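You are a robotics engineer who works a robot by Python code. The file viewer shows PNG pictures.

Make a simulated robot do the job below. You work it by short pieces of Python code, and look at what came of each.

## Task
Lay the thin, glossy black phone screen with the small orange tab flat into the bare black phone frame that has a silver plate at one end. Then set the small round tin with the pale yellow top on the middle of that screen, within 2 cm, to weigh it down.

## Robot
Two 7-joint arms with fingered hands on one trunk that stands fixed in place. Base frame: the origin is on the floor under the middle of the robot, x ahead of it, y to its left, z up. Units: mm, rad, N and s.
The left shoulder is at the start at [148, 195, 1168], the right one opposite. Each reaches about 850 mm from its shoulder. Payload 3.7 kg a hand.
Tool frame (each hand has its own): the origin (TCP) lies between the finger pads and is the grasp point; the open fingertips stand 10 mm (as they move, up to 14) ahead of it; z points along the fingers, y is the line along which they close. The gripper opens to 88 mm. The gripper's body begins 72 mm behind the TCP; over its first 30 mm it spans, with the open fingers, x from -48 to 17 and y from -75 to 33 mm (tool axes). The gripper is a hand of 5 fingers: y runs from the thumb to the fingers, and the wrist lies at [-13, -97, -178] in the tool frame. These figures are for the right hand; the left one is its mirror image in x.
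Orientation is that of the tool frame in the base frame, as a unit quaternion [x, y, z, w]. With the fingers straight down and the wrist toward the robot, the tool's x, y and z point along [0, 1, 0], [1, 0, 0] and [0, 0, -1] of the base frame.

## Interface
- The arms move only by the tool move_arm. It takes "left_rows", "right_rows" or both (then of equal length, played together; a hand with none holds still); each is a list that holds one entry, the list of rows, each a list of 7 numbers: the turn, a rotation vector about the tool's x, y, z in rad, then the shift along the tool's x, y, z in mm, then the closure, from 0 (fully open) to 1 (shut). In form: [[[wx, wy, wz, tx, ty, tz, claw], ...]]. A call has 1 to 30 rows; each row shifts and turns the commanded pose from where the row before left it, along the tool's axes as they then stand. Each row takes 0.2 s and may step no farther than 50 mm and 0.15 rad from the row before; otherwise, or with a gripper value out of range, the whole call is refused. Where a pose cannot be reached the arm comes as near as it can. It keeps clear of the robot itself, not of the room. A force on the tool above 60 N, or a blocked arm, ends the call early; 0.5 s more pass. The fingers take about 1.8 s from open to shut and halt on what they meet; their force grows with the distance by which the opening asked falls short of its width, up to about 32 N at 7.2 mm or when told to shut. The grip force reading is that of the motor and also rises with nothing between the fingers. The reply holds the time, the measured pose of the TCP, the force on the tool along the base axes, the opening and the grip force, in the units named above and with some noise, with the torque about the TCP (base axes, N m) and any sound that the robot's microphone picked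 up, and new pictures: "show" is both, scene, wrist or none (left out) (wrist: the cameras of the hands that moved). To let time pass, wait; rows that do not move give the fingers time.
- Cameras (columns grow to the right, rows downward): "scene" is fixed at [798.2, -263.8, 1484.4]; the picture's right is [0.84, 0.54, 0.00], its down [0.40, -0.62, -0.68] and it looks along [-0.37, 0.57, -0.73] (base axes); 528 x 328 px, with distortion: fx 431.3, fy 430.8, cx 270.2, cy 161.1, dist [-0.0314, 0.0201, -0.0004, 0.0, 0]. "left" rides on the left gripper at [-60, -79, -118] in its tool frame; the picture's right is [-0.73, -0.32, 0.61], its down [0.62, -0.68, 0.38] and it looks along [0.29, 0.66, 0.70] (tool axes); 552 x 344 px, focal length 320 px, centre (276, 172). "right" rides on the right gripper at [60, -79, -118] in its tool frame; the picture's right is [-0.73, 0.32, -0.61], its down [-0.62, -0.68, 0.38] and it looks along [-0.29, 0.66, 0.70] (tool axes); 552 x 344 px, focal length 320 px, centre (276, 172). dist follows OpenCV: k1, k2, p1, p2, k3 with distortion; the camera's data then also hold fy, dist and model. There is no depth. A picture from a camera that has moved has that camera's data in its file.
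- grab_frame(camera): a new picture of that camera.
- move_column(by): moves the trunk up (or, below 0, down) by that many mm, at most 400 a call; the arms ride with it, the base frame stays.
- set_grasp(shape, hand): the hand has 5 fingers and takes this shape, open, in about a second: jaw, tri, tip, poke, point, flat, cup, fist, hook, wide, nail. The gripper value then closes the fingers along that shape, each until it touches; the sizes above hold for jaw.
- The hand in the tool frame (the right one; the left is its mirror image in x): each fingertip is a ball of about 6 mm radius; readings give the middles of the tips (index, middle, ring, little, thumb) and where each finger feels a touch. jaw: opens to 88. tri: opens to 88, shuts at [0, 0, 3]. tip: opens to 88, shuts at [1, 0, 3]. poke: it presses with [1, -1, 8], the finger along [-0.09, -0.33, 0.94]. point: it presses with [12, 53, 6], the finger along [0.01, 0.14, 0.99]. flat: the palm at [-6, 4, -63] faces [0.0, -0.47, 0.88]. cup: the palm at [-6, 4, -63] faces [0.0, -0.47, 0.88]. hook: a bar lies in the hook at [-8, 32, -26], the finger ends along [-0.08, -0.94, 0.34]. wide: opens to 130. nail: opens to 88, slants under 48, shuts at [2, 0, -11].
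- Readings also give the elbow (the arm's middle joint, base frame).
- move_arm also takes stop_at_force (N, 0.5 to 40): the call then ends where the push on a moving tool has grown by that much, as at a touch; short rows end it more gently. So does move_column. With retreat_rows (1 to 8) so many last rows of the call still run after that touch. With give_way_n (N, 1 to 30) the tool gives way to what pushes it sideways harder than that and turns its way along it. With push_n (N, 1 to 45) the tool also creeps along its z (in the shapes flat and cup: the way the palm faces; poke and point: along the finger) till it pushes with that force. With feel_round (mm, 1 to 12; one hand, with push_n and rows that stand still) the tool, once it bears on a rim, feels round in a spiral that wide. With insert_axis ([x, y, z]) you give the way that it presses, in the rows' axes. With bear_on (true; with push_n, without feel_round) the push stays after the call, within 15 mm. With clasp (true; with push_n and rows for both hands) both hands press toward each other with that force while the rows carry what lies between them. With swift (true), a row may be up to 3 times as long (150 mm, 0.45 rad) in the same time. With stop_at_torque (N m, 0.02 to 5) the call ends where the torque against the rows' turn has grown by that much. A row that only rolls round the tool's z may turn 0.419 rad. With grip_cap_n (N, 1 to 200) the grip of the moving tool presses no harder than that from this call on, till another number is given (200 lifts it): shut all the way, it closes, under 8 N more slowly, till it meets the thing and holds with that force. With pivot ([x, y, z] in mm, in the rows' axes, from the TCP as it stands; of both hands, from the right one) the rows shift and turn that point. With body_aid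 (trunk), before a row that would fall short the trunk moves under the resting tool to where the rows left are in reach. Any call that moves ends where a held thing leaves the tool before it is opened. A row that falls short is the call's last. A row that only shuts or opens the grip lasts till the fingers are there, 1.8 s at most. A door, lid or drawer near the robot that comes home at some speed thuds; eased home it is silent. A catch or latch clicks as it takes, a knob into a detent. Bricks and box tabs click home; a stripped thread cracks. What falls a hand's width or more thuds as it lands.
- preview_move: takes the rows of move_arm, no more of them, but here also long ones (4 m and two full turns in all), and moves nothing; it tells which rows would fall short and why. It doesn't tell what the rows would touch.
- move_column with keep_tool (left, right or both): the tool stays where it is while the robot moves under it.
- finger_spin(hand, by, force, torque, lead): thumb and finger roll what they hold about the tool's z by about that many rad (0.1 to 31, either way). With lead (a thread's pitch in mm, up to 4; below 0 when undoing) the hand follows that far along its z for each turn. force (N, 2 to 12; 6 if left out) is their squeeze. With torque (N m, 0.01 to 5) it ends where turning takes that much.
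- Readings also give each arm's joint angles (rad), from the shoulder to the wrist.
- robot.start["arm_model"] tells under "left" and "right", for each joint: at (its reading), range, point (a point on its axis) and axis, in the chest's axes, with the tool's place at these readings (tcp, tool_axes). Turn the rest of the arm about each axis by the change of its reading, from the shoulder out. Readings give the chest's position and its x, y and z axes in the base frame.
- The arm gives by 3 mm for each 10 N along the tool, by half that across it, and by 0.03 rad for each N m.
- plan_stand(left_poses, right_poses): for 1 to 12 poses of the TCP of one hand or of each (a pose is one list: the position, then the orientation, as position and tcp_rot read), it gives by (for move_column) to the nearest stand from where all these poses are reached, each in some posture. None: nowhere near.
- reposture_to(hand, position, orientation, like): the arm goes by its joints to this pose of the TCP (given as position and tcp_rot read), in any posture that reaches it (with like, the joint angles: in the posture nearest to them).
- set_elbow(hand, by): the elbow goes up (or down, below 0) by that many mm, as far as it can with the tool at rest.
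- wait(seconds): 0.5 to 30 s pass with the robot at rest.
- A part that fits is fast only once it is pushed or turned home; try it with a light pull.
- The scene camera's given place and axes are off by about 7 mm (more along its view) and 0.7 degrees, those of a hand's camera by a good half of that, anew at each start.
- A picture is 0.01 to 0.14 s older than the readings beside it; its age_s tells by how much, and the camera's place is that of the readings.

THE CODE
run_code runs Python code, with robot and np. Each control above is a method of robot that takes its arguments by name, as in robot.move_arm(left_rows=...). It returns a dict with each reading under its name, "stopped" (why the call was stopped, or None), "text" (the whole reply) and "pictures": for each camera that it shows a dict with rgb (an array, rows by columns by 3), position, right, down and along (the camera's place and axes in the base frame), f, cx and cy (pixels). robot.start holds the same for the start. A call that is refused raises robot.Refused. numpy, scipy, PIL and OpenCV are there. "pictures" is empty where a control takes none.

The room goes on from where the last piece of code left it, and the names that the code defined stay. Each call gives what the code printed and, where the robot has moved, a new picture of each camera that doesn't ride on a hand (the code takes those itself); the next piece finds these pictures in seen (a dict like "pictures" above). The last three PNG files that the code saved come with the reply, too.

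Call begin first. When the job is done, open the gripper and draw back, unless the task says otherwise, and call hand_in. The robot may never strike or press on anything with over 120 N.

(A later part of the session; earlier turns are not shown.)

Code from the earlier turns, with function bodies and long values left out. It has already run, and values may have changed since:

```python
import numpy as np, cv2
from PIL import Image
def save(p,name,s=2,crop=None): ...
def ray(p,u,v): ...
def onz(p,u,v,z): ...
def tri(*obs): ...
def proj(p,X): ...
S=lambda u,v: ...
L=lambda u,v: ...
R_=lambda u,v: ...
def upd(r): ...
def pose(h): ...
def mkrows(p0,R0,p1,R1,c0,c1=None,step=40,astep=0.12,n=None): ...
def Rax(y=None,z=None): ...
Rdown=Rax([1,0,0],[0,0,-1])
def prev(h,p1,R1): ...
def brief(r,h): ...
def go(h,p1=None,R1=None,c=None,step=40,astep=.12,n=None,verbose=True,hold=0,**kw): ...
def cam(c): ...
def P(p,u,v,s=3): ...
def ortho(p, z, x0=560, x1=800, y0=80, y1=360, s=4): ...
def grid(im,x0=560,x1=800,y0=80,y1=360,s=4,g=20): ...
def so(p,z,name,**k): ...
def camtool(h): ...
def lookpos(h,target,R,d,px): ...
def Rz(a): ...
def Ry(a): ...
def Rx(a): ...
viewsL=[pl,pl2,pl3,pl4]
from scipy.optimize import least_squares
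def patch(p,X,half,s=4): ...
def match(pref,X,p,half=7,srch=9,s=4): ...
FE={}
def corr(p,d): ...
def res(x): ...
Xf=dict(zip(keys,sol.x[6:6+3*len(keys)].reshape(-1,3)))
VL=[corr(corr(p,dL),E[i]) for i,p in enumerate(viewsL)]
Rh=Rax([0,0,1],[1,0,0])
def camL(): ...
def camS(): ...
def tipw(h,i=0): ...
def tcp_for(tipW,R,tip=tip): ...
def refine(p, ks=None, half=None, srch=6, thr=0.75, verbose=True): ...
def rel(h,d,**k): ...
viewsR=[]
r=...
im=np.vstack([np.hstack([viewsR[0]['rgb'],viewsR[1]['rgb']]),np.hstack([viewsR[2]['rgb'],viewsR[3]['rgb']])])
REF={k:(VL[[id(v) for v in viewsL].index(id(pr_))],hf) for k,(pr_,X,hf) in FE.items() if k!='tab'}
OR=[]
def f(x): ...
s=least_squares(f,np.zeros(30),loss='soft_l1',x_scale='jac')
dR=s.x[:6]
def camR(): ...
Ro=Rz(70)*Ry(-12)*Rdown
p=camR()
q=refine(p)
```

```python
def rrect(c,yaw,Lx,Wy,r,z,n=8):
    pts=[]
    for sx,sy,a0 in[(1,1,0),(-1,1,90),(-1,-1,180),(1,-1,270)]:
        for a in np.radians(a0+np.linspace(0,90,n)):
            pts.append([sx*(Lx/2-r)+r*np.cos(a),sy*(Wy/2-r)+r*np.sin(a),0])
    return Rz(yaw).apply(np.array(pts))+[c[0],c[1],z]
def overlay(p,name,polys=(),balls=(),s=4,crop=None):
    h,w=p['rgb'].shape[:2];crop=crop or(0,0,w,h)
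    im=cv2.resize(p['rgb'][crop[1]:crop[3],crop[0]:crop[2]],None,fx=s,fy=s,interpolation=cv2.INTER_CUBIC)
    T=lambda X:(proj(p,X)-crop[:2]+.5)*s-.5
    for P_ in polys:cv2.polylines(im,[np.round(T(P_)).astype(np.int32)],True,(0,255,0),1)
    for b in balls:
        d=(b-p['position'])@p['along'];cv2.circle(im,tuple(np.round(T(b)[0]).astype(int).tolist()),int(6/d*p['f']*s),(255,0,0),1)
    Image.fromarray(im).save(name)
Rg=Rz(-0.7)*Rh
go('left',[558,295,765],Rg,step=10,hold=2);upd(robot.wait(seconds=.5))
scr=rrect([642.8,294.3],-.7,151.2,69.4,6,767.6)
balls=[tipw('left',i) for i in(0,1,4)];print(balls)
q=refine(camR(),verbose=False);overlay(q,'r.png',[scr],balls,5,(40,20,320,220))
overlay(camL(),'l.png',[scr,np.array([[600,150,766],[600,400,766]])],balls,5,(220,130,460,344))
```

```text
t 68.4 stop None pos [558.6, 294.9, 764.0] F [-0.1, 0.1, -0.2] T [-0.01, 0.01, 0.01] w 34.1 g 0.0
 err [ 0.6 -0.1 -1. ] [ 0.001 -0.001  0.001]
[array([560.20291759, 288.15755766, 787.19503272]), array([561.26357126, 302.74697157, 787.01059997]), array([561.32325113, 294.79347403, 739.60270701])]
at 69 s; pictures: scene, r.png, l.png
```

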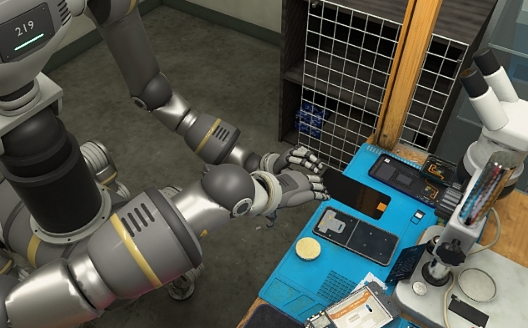

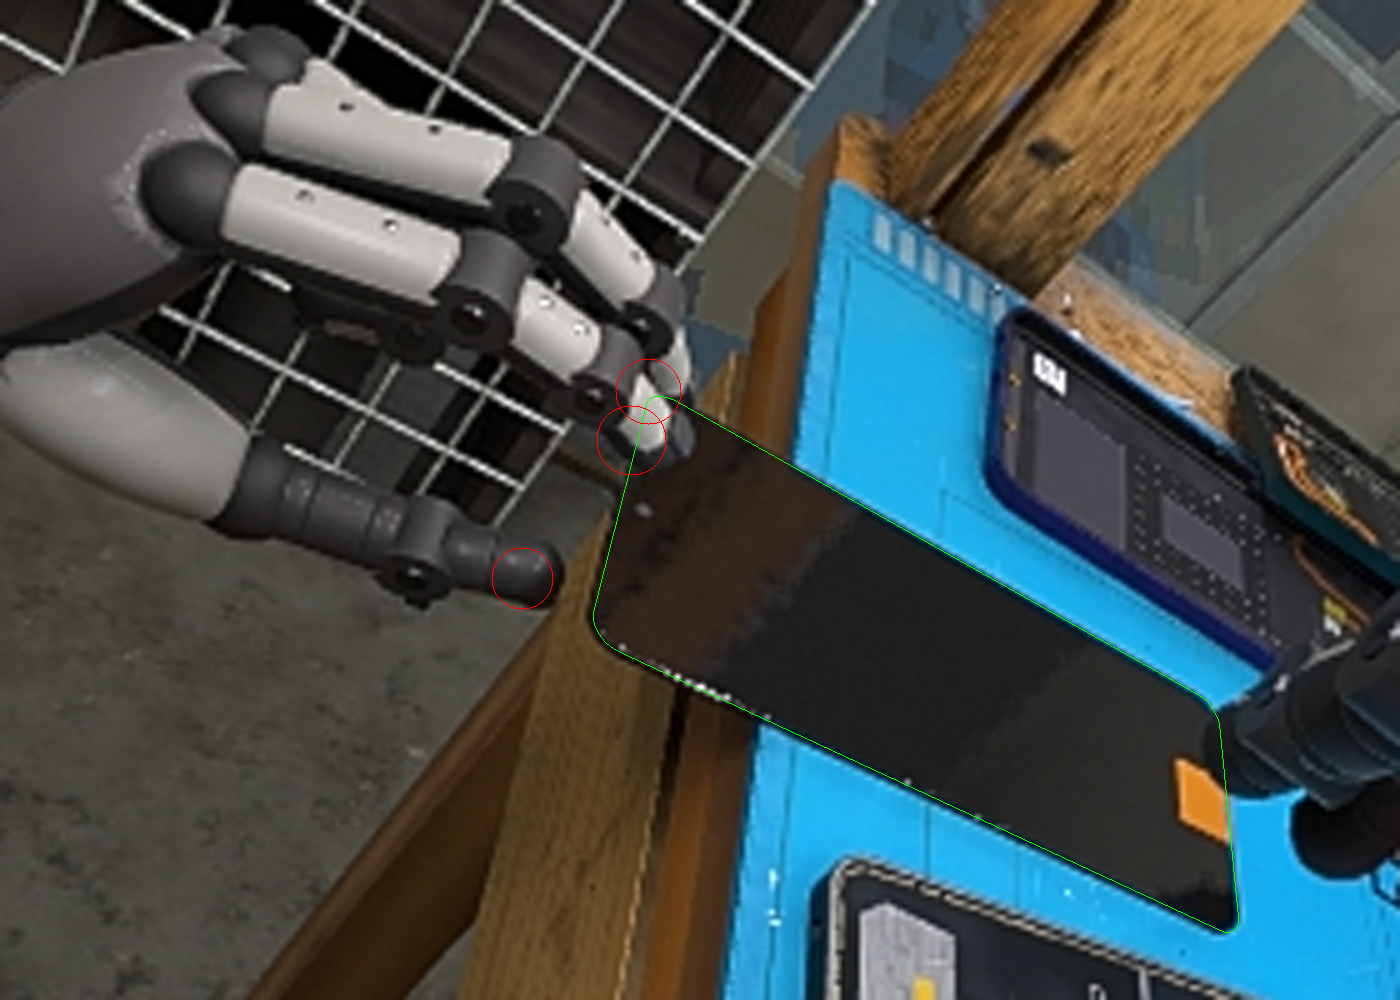

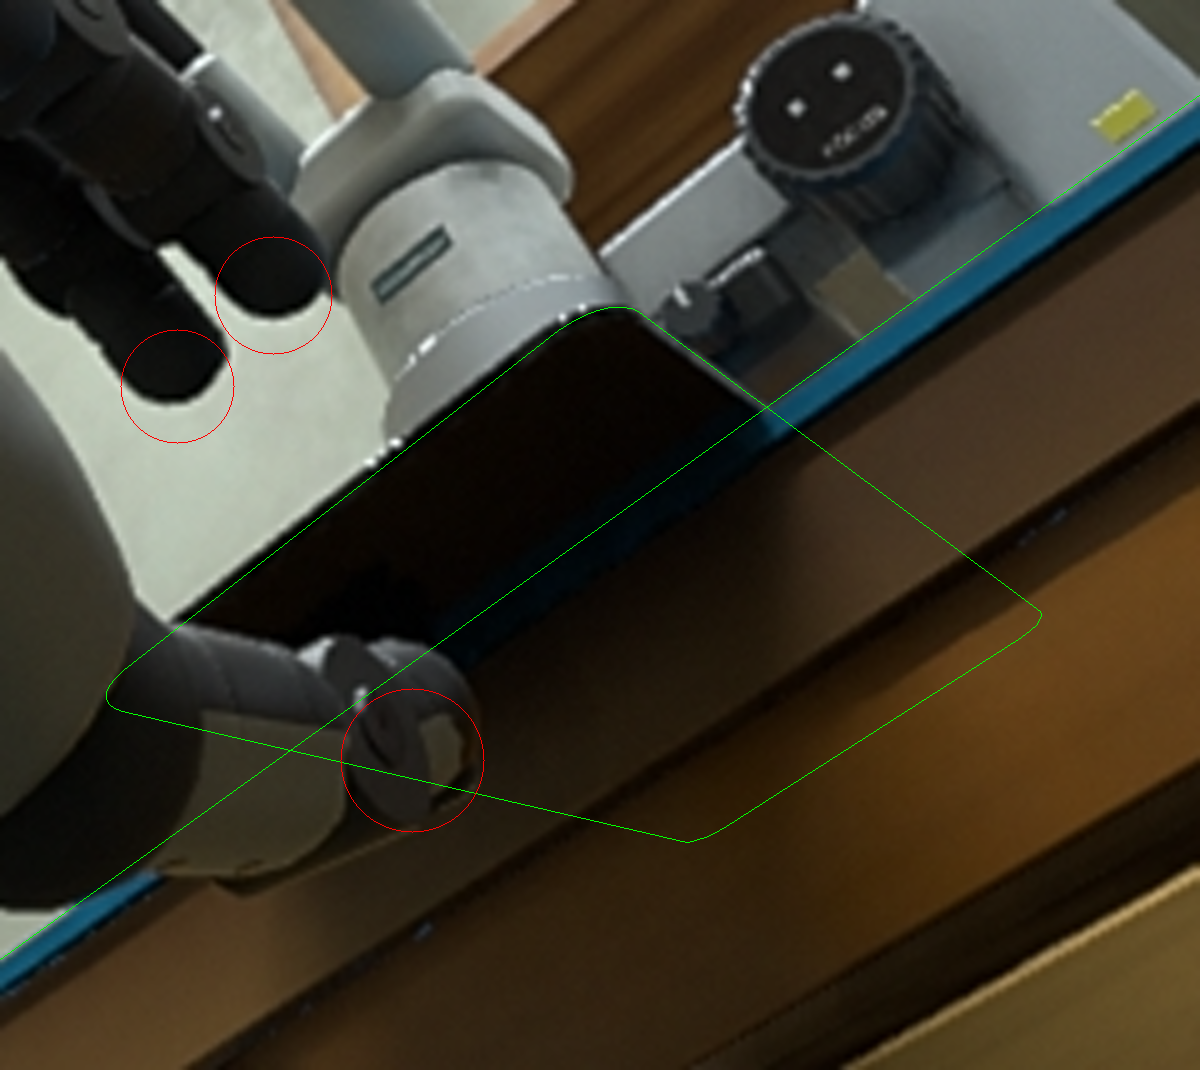

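```python
r=go('left',[582.5,296,766.5],Rg,n=8,stop_at_force=3)
r=go('left',c=.82,n=4,hold=1,grip_cap_n=15);print(r['left_fingertips'],r.get('left_touch'))
balls=[tipw('left',i) for i in(0,1,4)];print(balls)
q=refine(camR(),verbose=False);overlay(q,'r.png',[scr],balls,5,(40,20,320,220))
overlay(camL(),'l.png',[scr,np.array([[600,150,766],[600,400,766]])],balls,5,(220,130,460,344))
```

```text
t 71.0 stop None pos [583.1, 296.2, 765.7] F [-0.1, 0.1, 0.0] T [0.02, 0.01, 0.01] w 34.1 g 0.1
 err [ 0.6  0.2 -0.8] [ 0.001 -0.003  0.001]
t 73.3 stop None pos [583.0, 296.3, 765.7] F [0.0, -0.8, 0.3] T [0.0, -0.01, 0.04] w 13.1 g 0.0
 err [ 0.5  0.3 -0.8] [ 0.002 -0.002  0.004]
[[-7.4, 13.8, 3.6], [8.4, 14.9, 3.8], [20.7, -5.9, -46.3], [31.2, -6.7, -52.1], [0.3, -14.7, 3.0]] None
[array([586.51298357, 288.84395581, 779.49225694]), array([586.83713413, 304.63962709, 780.62437676]), array([586.03181443, 296.60526611, 751.00663708])]
at 73 s; pictures: scene, r.png, l.png
```

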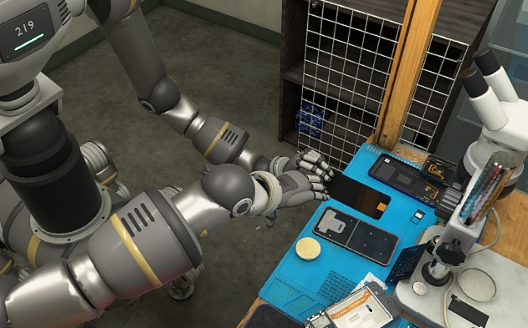

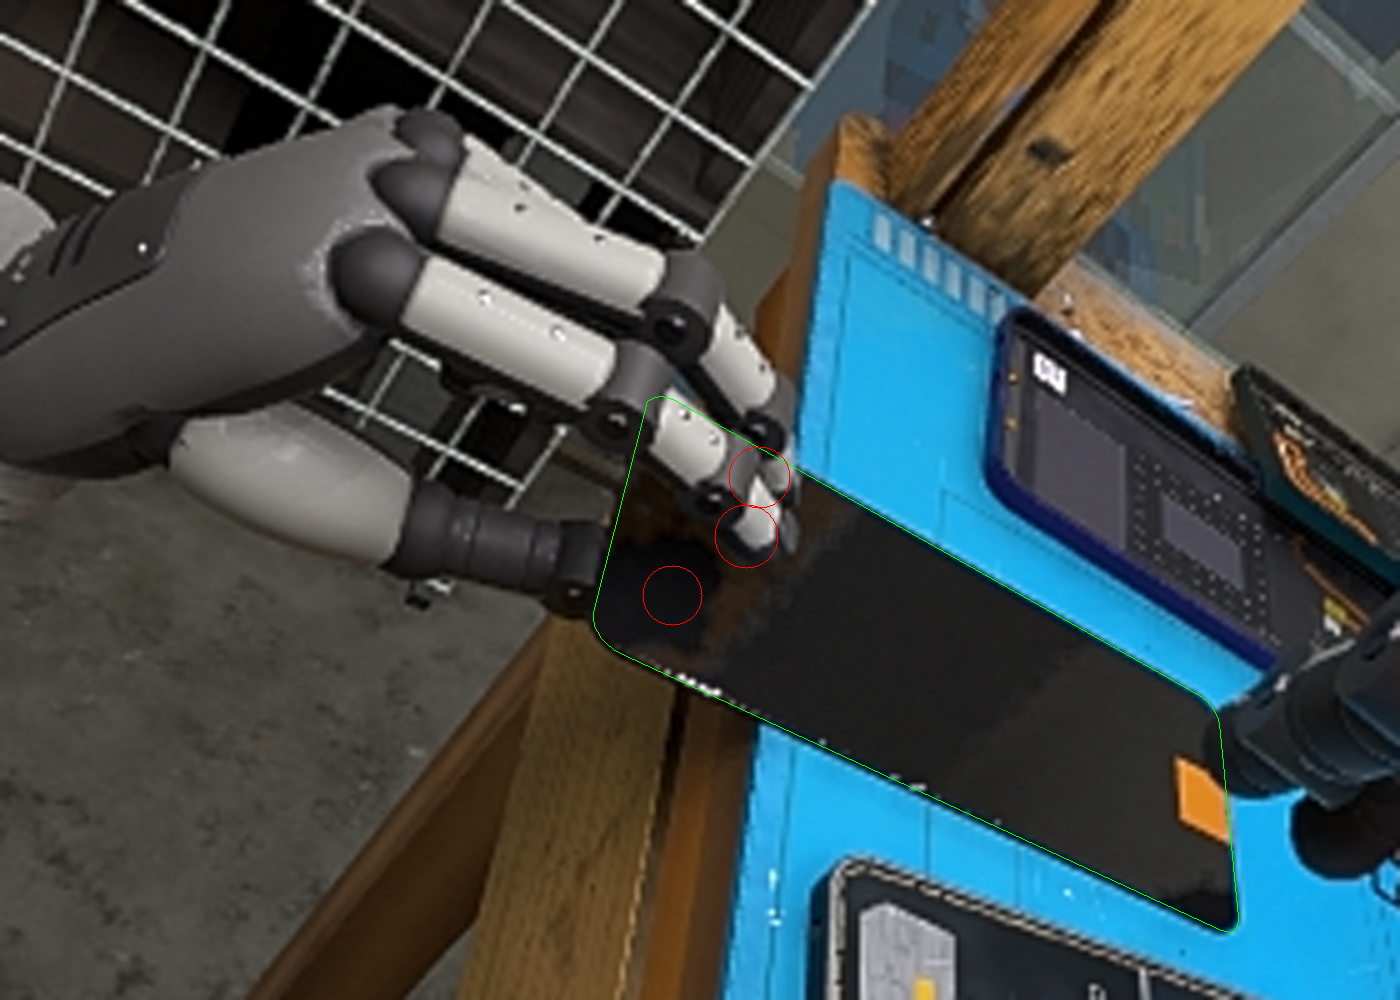

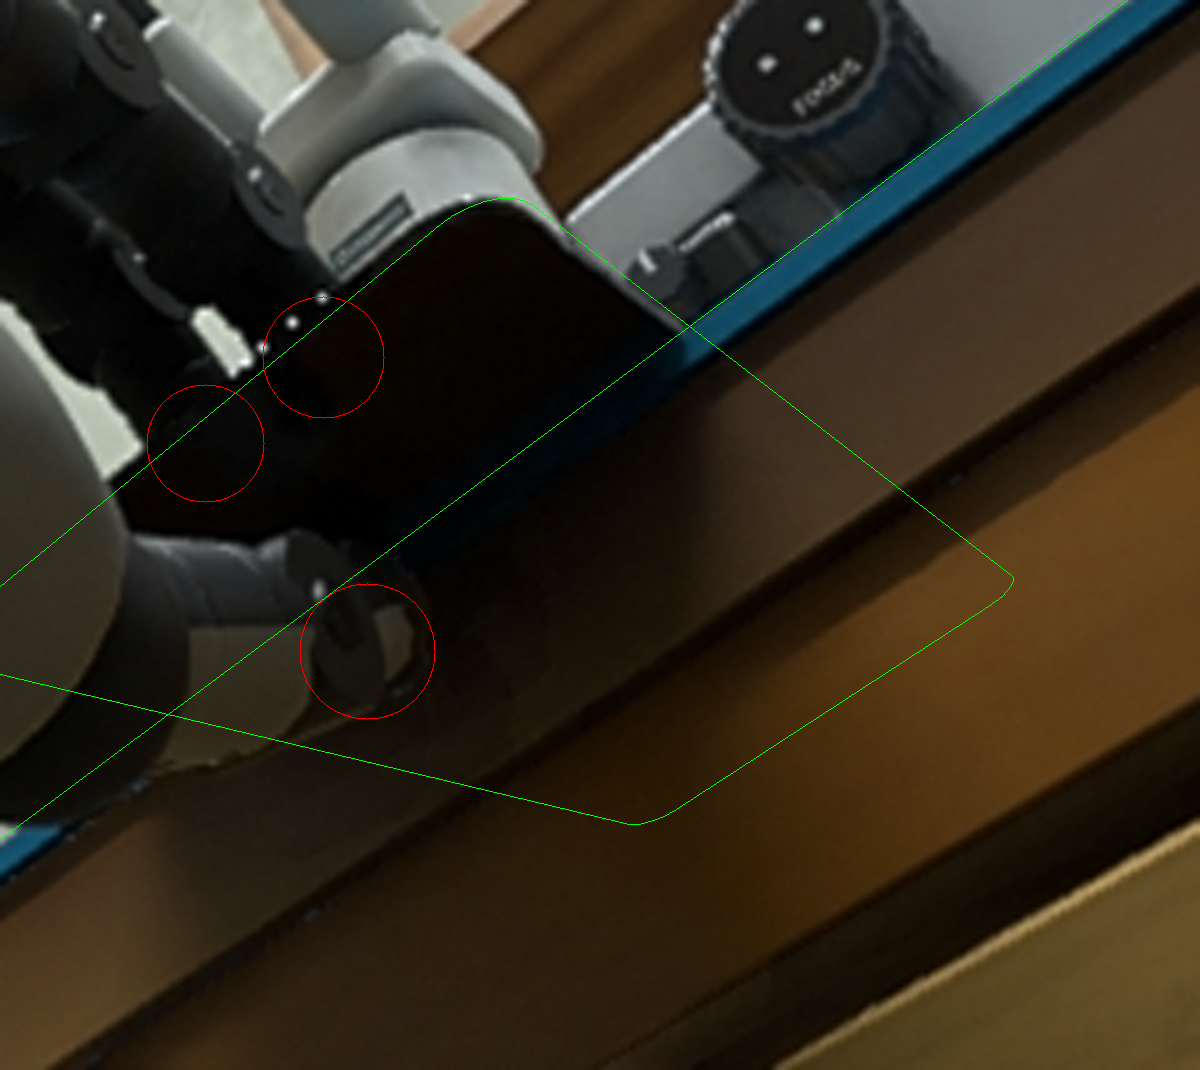

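```python
r=go('left',c=1.0,n=6,hold=4,grip_cap_n=15);print(r['left_fingertips'],r.get('left_touch'))
r=upd(robot.wait(seconds=1));brief(r,'left');print(r['left_fingertips'],r.get('left_touch'))
balls=[tipw('left',i) for i in(0,1,4)];print(balls)
q=refine(camR(),verbose=False);overlay(q,'r.png',[scr],balls,5,(40,20,320,220))
overlay(camL(),'l.png',[scr,np.array([[600,150,766],[600,400,766]])],balls,5,(220,130,460,344))
```

```text
t 75.8 stop None pos [582.9, 296.3, 765.7] F [-0.3, -1.1, 0.3] T [0.01, -0.03, 0.01] w 4.5 g 15.4
 err [ 0.4  0.3 -0.8] [ 0.002 -0.004  0.002]
[[-5.9, 6.1, 1.9], [8.0, 6.4, 2.0], [21.0, -5.4, -54.5], [31.6, -5.5, -57.8], [1.0, -3.9, 0.9]] [[-6.2, 2.3, 1.9], [7.7, 1.2, 2.2], None, None, [0.2, 0.0, 1.0]]
t 76.8 stop None pos [582.9, 296.3, 765.7] F [0.8, -1.0, -0.1] T [0.03, -0.01, -0.01] w 4.5 g 15.2
[[-5.9, 6.1, 1.9], [8.0, 6.4, 2.0], [21.1, -4.1, -55.3], [30.7, -5.5, -58.9], [1.0, -3.9, 0.9]] [[-5.7, 2.1, 1.9], [7.6, 2.6, 2.8], None, None, [0.9, 0.4, 1.2]]
[array([584.69274259, 290.36195525, 771.79554744]), array([584.98606175, 304.25857344, 772.1241307 ]), array([583.8295536 , 297.29498747, 761.80565409])]
at 77 s; pictures: scene, r.png, l.png
```

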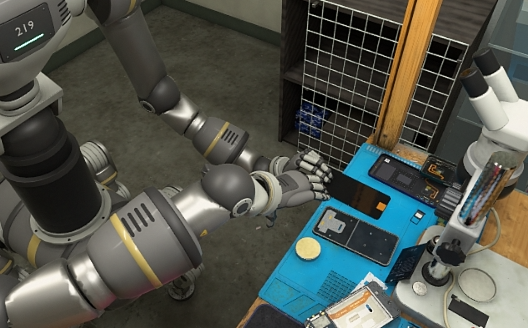

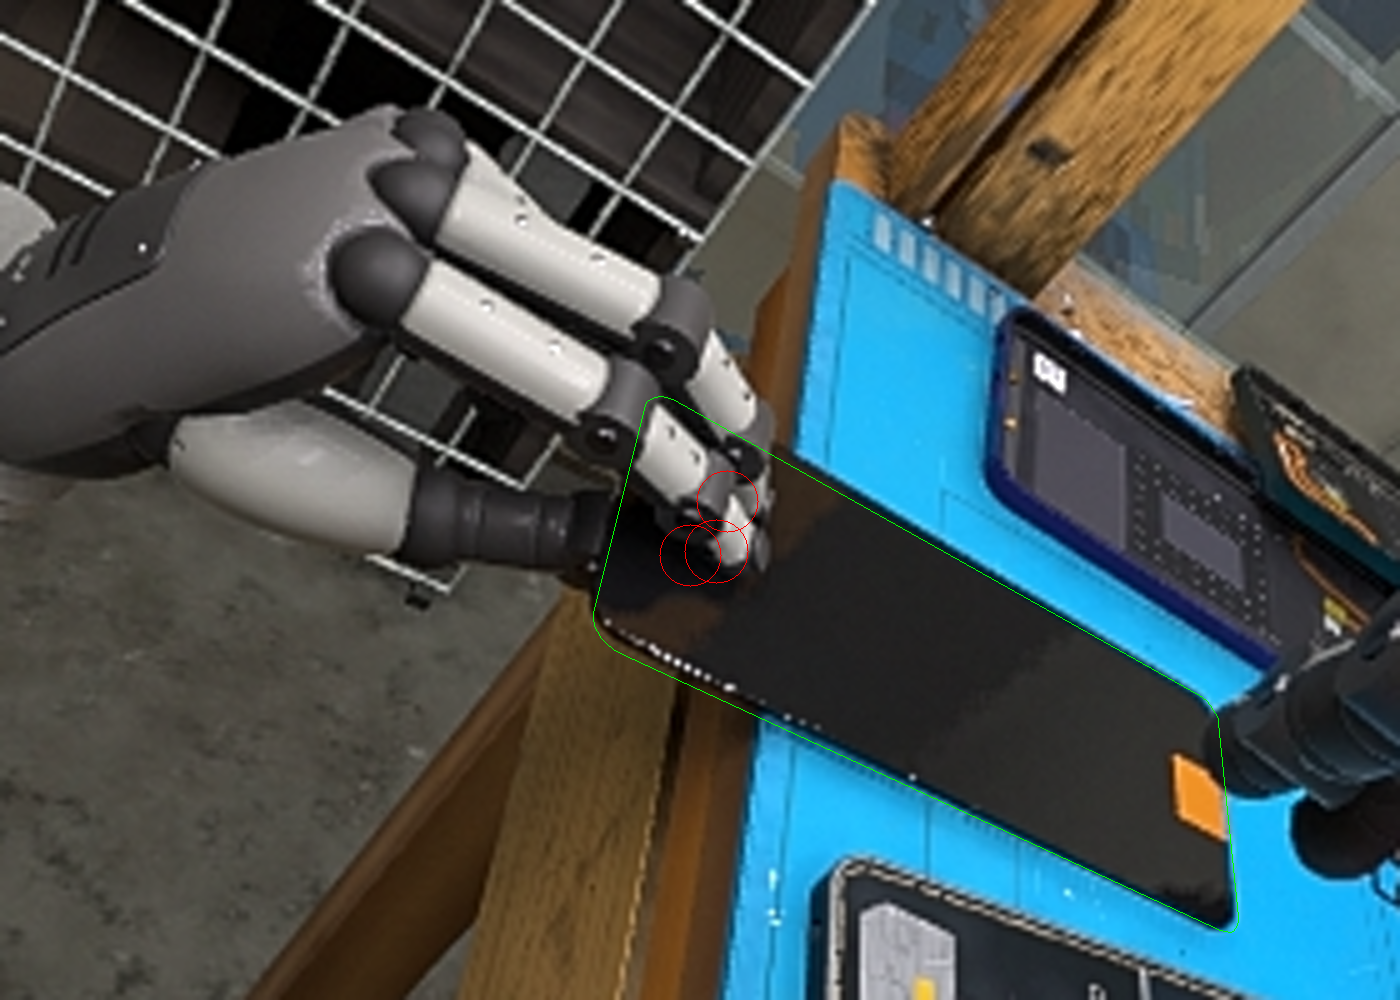

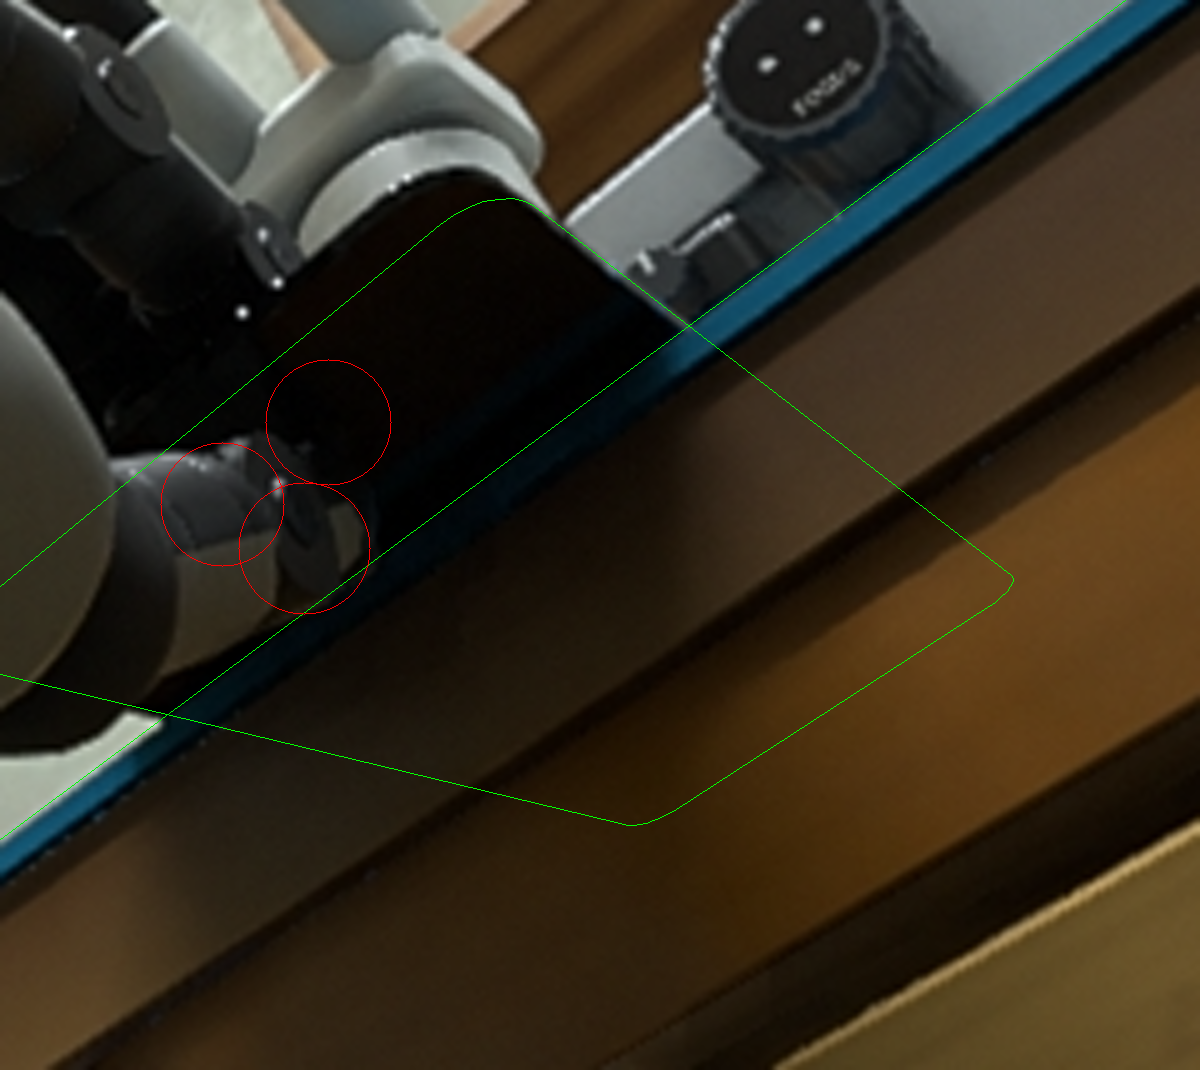

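```python
r=rel('left',[0,0,18],n=9,hold=2);print(r['left_fingertips'],r.get('left_touch'))
upd(robot.wait(seconds=.5))
balls=[tipw('left',i) for i in(0,1,4)];print(balls)
scr2=scr+[0,0,21]
q=refine(camR(),verbose=False);overlay(q,'r.png',[scr2],balls,5,(40,20,320,220))
s=camS();overlay(s,'s.png',[scr2],[],8,(290,140,420,270))
```

```text
t 79.3 stop None pos [583.1, 297.2, 783.9] F [-0.4, 0.3, -0.4] T [-0.02, 0.0, 0.02] w 3.9 g 15.3
 err [ 0.6  1.2 -0.6] [ 0.002 -0.002  0.004]
[[-5.9, 6.1, 1.9], [8.0, 6.4, 2.0], [21.1, -4.1, -55.3], [30.7, -5.5, -58.9], [1.0, -3.9, 0.9]] [[-6.3, 1.9, 2.4], [7.0, 1.9, 0.9], None, None, [0.0, 0.4, 2.0]]
[array([585.02889131, 291.17340642, 790.09595317]), array([585.28139568, 305.07116173, 790.41002127]), array([584.11485818, 298.09392037, 780.10190344])]
at 80 s; pictures: scene, r.png, s.png
```

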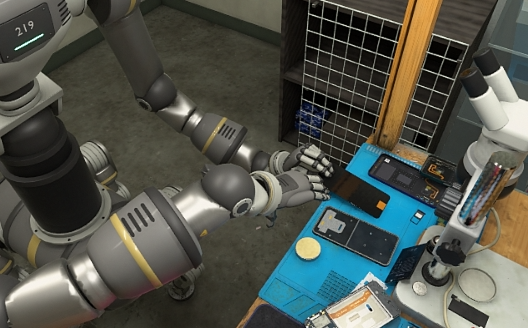

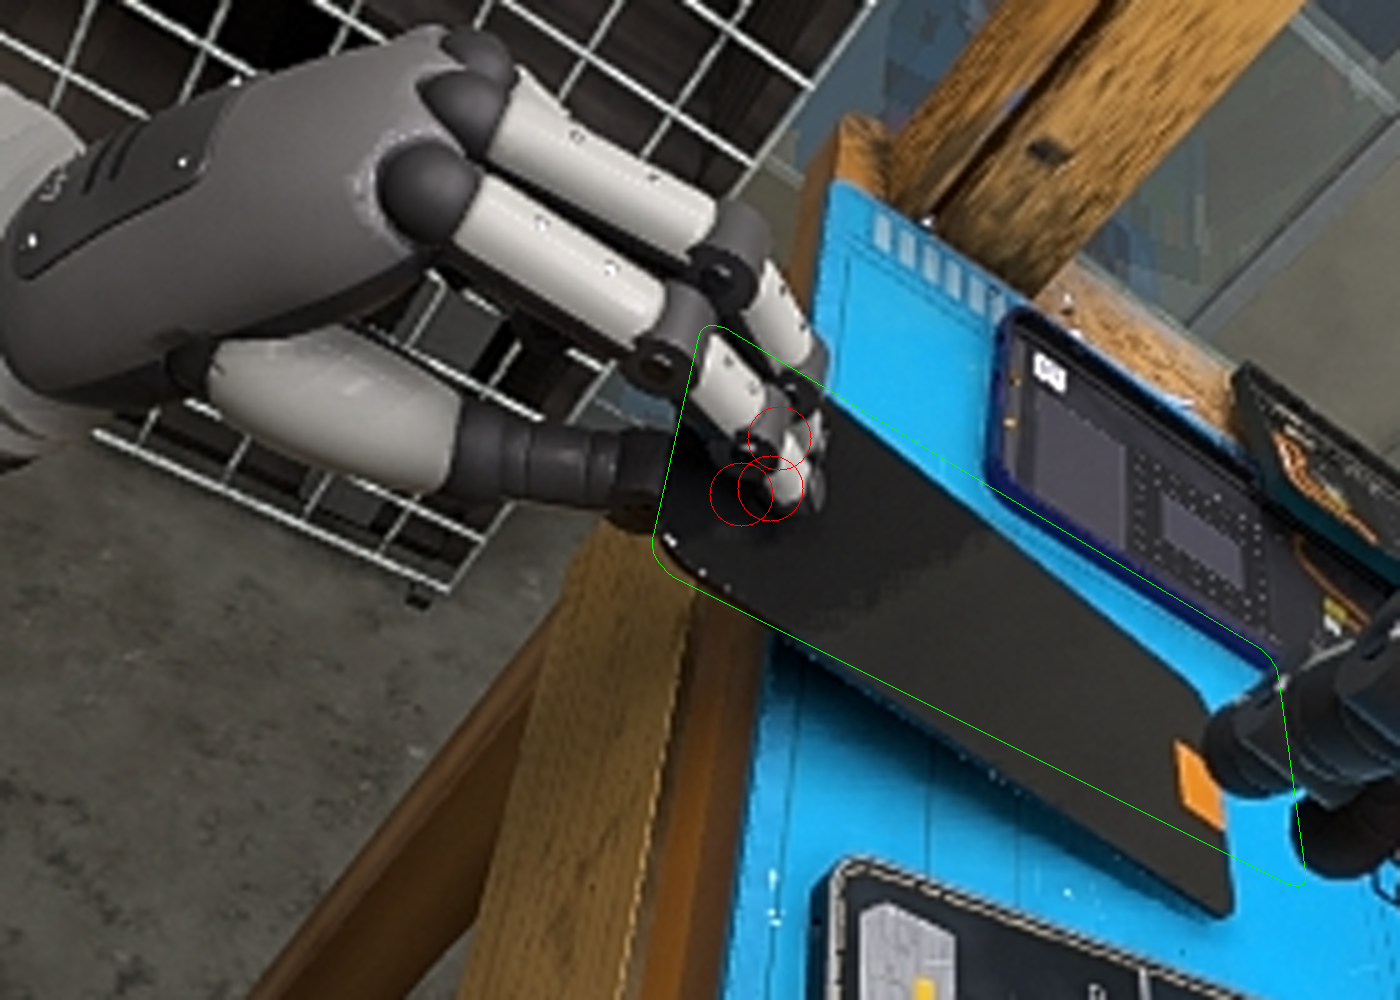

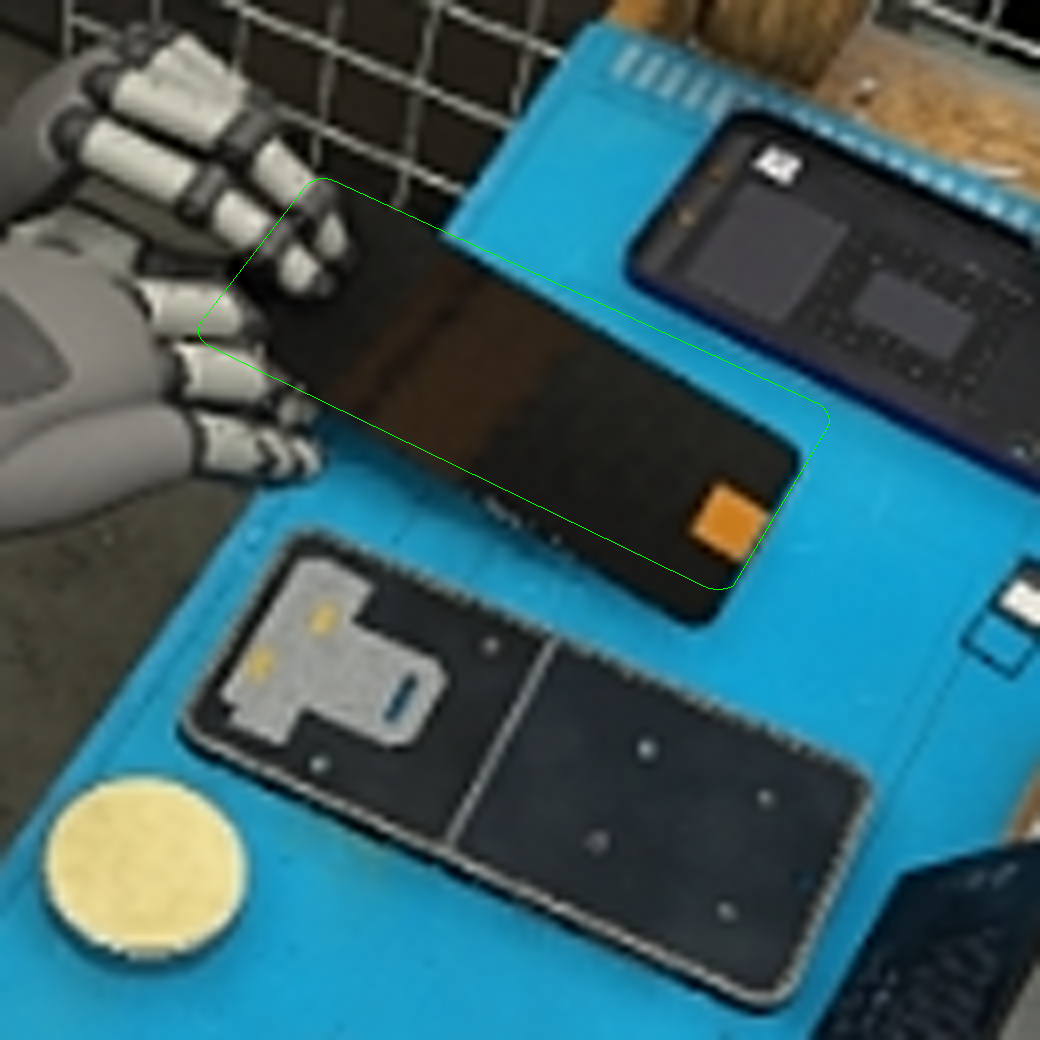

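```python
def tabc(p,X,rad=25):
    uv=proj(p,X)[0];im=p['rgb'].astype(float);hsv=cv2.cvtColor(p['rgb'],cv2.COLOR_RGB2HSV)
    m=((hsv[...,0]>=8)&(hsv[...,0]<=22)&(hsv[...,1]>130)&(hsv[...,2]>120)).astype(np.uint8)
    n,lab,stt,cen=cv2.connectedComponentsWithStats(m)
    best=[(np.linalg.norm(cen[i]-uv),i) for i in range(1,n) if stt[i,4]>15]
    d,i=min(best)
    if d>rad:return None
    return cen[i]
def tabpos(X):
    q=refine(camR(),verbose=False);s=camS()
    a,b=tabc(q,X),tabc(s,X)
    if a is None or b is None:print('no tab',a,b);return None,q,s
    t=tri((q,*a),(s,*b));print('tab',t);return t[0],q,s
go('right',[585,100,885],Rz(58)*Ry(-10)*Rdown)
T,q,s=tabpos([710,294,770])
r=go('left',n=3,grip_cap_n=24);print(r['left_fingertips'],r.get('left_touch'))
T,q,s=tabpos(T)
r=go('left',R1=Ry(-8)*Rg,n=8,hold=2);print(r['left_fingertips'],r.get('left_touch'))
T,q,s=tabpos(T)
save(q,'r.png',5,(40,20,320,220))
```

```text
t 80.7 stop None pos [584.6, 100.1, 883.5] F [-0.4, 0.5, 0.1] T [0.03, 0.01, 0.01] w 87.7 g 0.1
 err [-0.4  0.1 -1.5] [ 0.001 -0.004 -0.003]
tab (array([706.8, 295.3, 770.2]), [0.2, 0.2])
t 81.8 stop None pos [583.2, 297.0, 784.0] F [0.5, 0.3, -0.1] T [0.0, 0.0, 0.04] w 0.8 g 23.9
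 err [ 0.7  1.  -0.5] [ 0.002 -0.002  0.004]
[[-10.4, 3.0, 2.1], [7.3, 6.2, 3.2], [21.1, -4.1, -55.3], [30.7, -5.5, -58.9], [1.0, -3.9, 0.9]] [[-9.6, 0.5, 1.4], [7.6, 3.6, 2.4], None, None, [-0.8, -1.7, 3.0]]
no tab [251.43269231 133.96153846] None
t 83.9 stop None pos [583.1, 294.7, 783.3] F [0.2, -0.4, -1.5] T [0.05, 0.02, 0.01] w 1.4 g 24.3
 err [ 0.6 -1.3 -1.2] [-0.     0.002  0.003]
[[-5.7, 6.2, 3.1], [7.6, 4.6, 2.5], [21.1, -4.1, -55.3], [30.7, -5.5, -58.9], [1.1, -2.6, 0.7]] [[-6.1, 2.7, 1.3], [6.9, 2.3, 0.7], None, None, [-0.5, -0.1, 2.9]]
Traceback (most recent call last):
  File "code26", line 20, in <module>
    T,q,s=tabpos(T)
          ~~~~~~^^^
  File "code26", line 12, in tabpos
    a,b=tabc(q,X),tabc(s,X)
        ~~~~^^^^^
  File "code26", line 3, in tabc
    uv=proj(p,X)[0];im=p['rgb'].astype(float);hsv=cv2.cvtColor(p['rgb'],cv2.COLOR_RGB2HSV)
       ~~~~^^^^^
  File "code2", line 20, in proj
    X=np.atleast_2d(X)-np.array(p['position'])
      ~~~~~~~~~~~~~~~~^~~~~~~~~~~~~~~~~~~~~~~~
TypeError: unsupported operand type(s) for -: 'NoneType' and 'float'
at 84 s; pictures: scene
```

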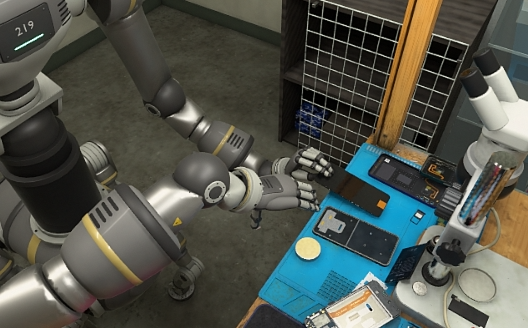

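```python
def tabc(p,X,rad=25):
    uv=proj(p,X)[0];hsv=cv2.cvtColor(p['rgb'],cv2.COLOR_RGB2HSV)
    yy,xx=np.mgrid[:hsv.shape[0],:hsv.shape[1]]
    near=(xx-uv[0])**2+(yy-uv[1])**2<rad**2
    im=p['rgb'].astype(float);o=(im[...,0]-im[...,2])*near*((hsv[...,0]>=8)&(hsv[...,0]<=22))
    m=(o>.55*o.max()).astype(np.uint8)
    n,lab,stt,cen=cv2.connectedComponentsWithStats(m)
    if n<2:return None
    return cen[1+np.argmax(stt[1:,4])]
r=upd(robot.wait(seconds=1));brief(r,'left');print(r['left_fingertips'],r.get('left_touch'))
T,q,s=tabpos([707,295,775])
save(q,'r.png',5,(40,20,320,220));save(s,'s.png',8,(290,140,420,270));save(cam('left'),'l.png',4,(200,100,460,344))
```

```text
t 85.0 stop None pos [583.0, 294.7, 783.1] F [0.0, -0.5, -1.3] T [0.01, 0.01, 0.0] w 1.6 g 24.3
[[-6.0, 5.3, 3.1], [7.6, 4.6, 2.5], [21.1, -4.1, -55.3], [30.7, -5.5, -58.9], [1.1, -2.6, 0.7]] [[-5.8, 3.0, 1.5], [6.9, 2.5, 1.0], None, None, [0.8, -0.1, 2.1]]
tab (array([706.5, 295.7, 771.2]), [0.1, 0.1])
at 85 s; pictures: scene, r.png, s.png, l.png
```

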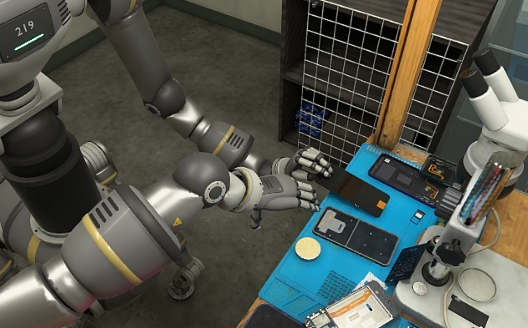

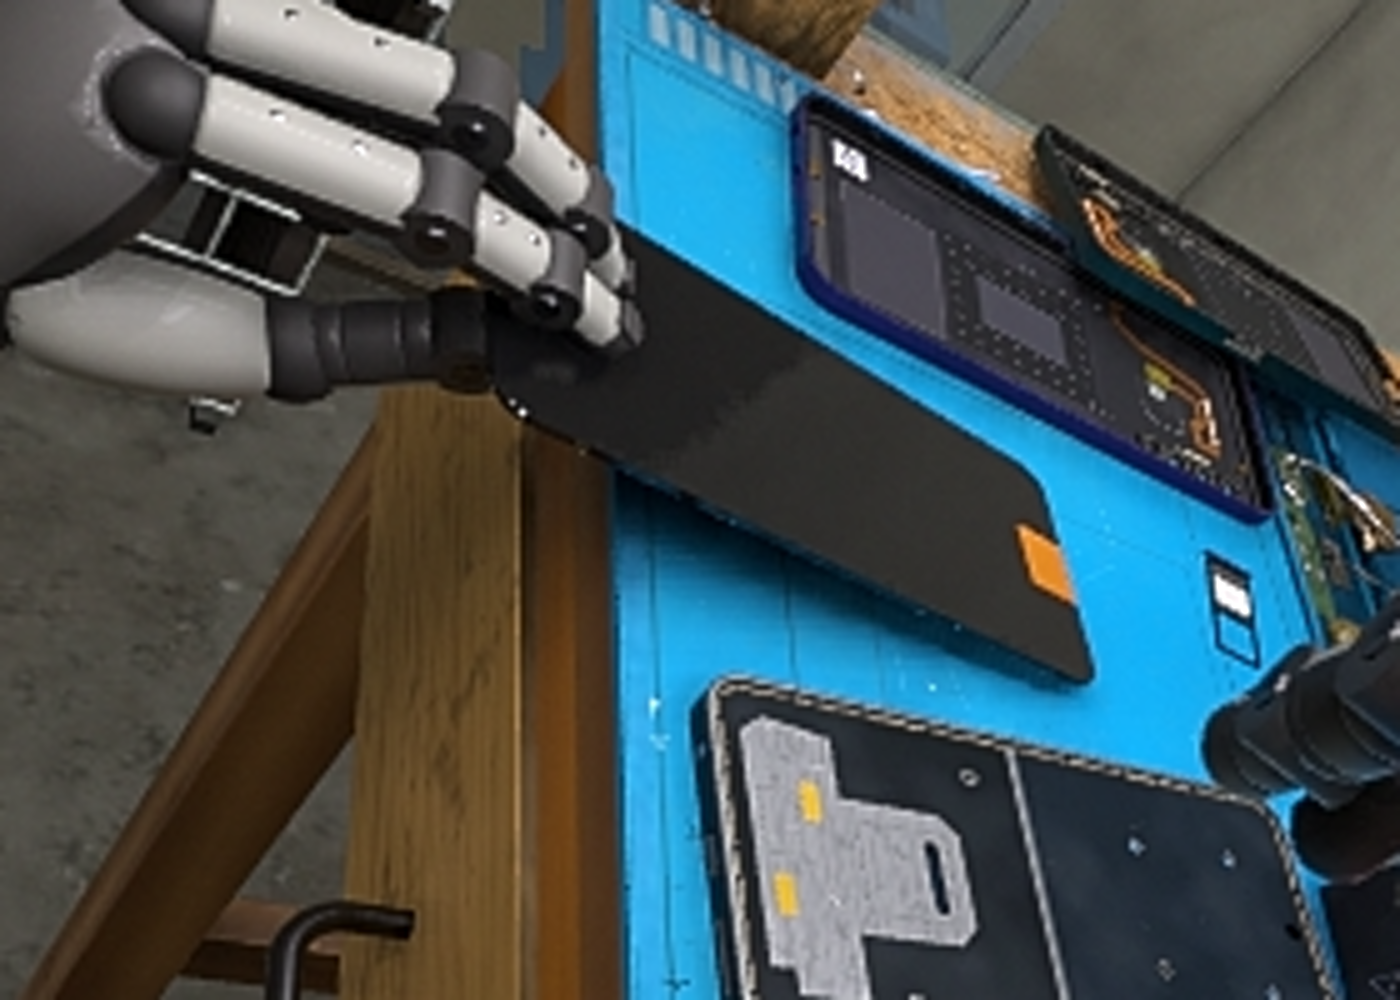

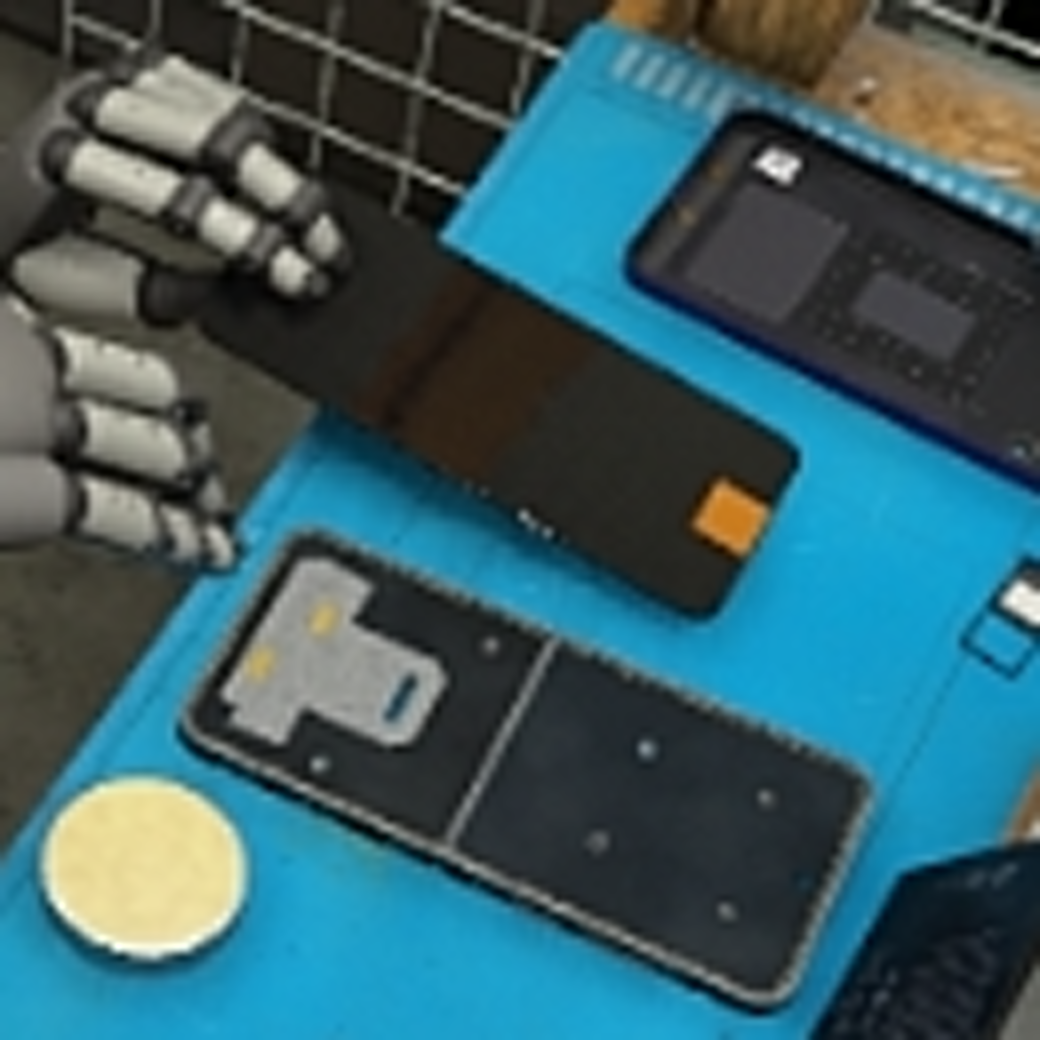

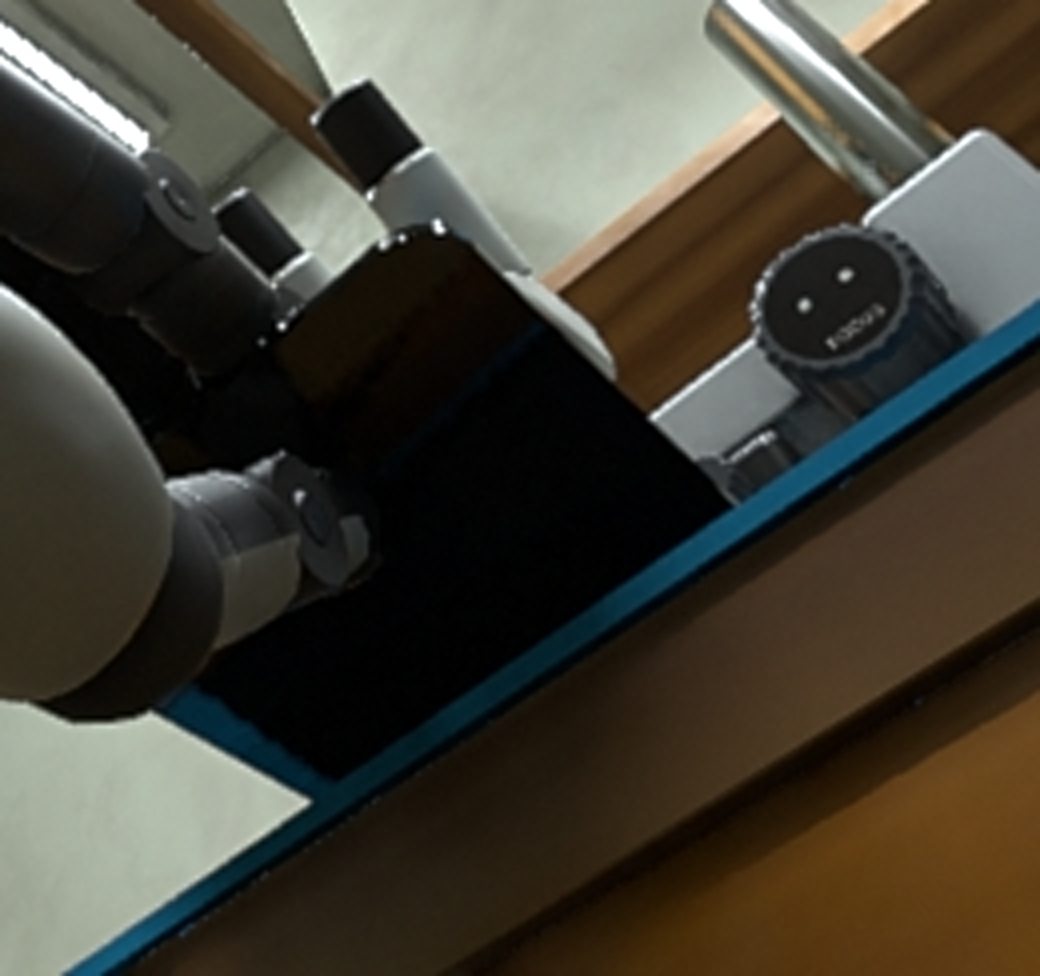

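```python
for a in(12,16,20):
    r=go('left',R1=Ry(-a)*Rg,n=4,hold=2);print(r['left_fingertips'],r.get('left_touch'))
    T,q,s=tabpos(T)
    if T[2]>778 or r['stopped']:break
save(q,'r.png',5,(40,20,320,220));save(s,'s.png',8,(290,140,420,270))
```

```text
t 86.3 stop None pos [582.3, 295.3, 784.8] F [0.0, 0.5, -0.6] T [-0.03, 0.02, -0.01] w 2.3 g 23.5
 err [-0.2 -0.7  0.3] [0.004 0.    0.002]
[[-6.0, 5.3, 3.1], [7.6, 4.6, 2.5], [21.1, -4.1, -55.3], [30.7, -5.5, -58.9], [0.4, -3.9, 1.1]] [[-6.8, 2.1, 2.2], [7.9, 1.5, 0.5], None, None, [-0.2, 0.0, 1.9]]
tab (array([707.3, 295.2, 779.6]), [0.1, 0.1])
at 86 s; pictures: scene, r.png, s.png
```

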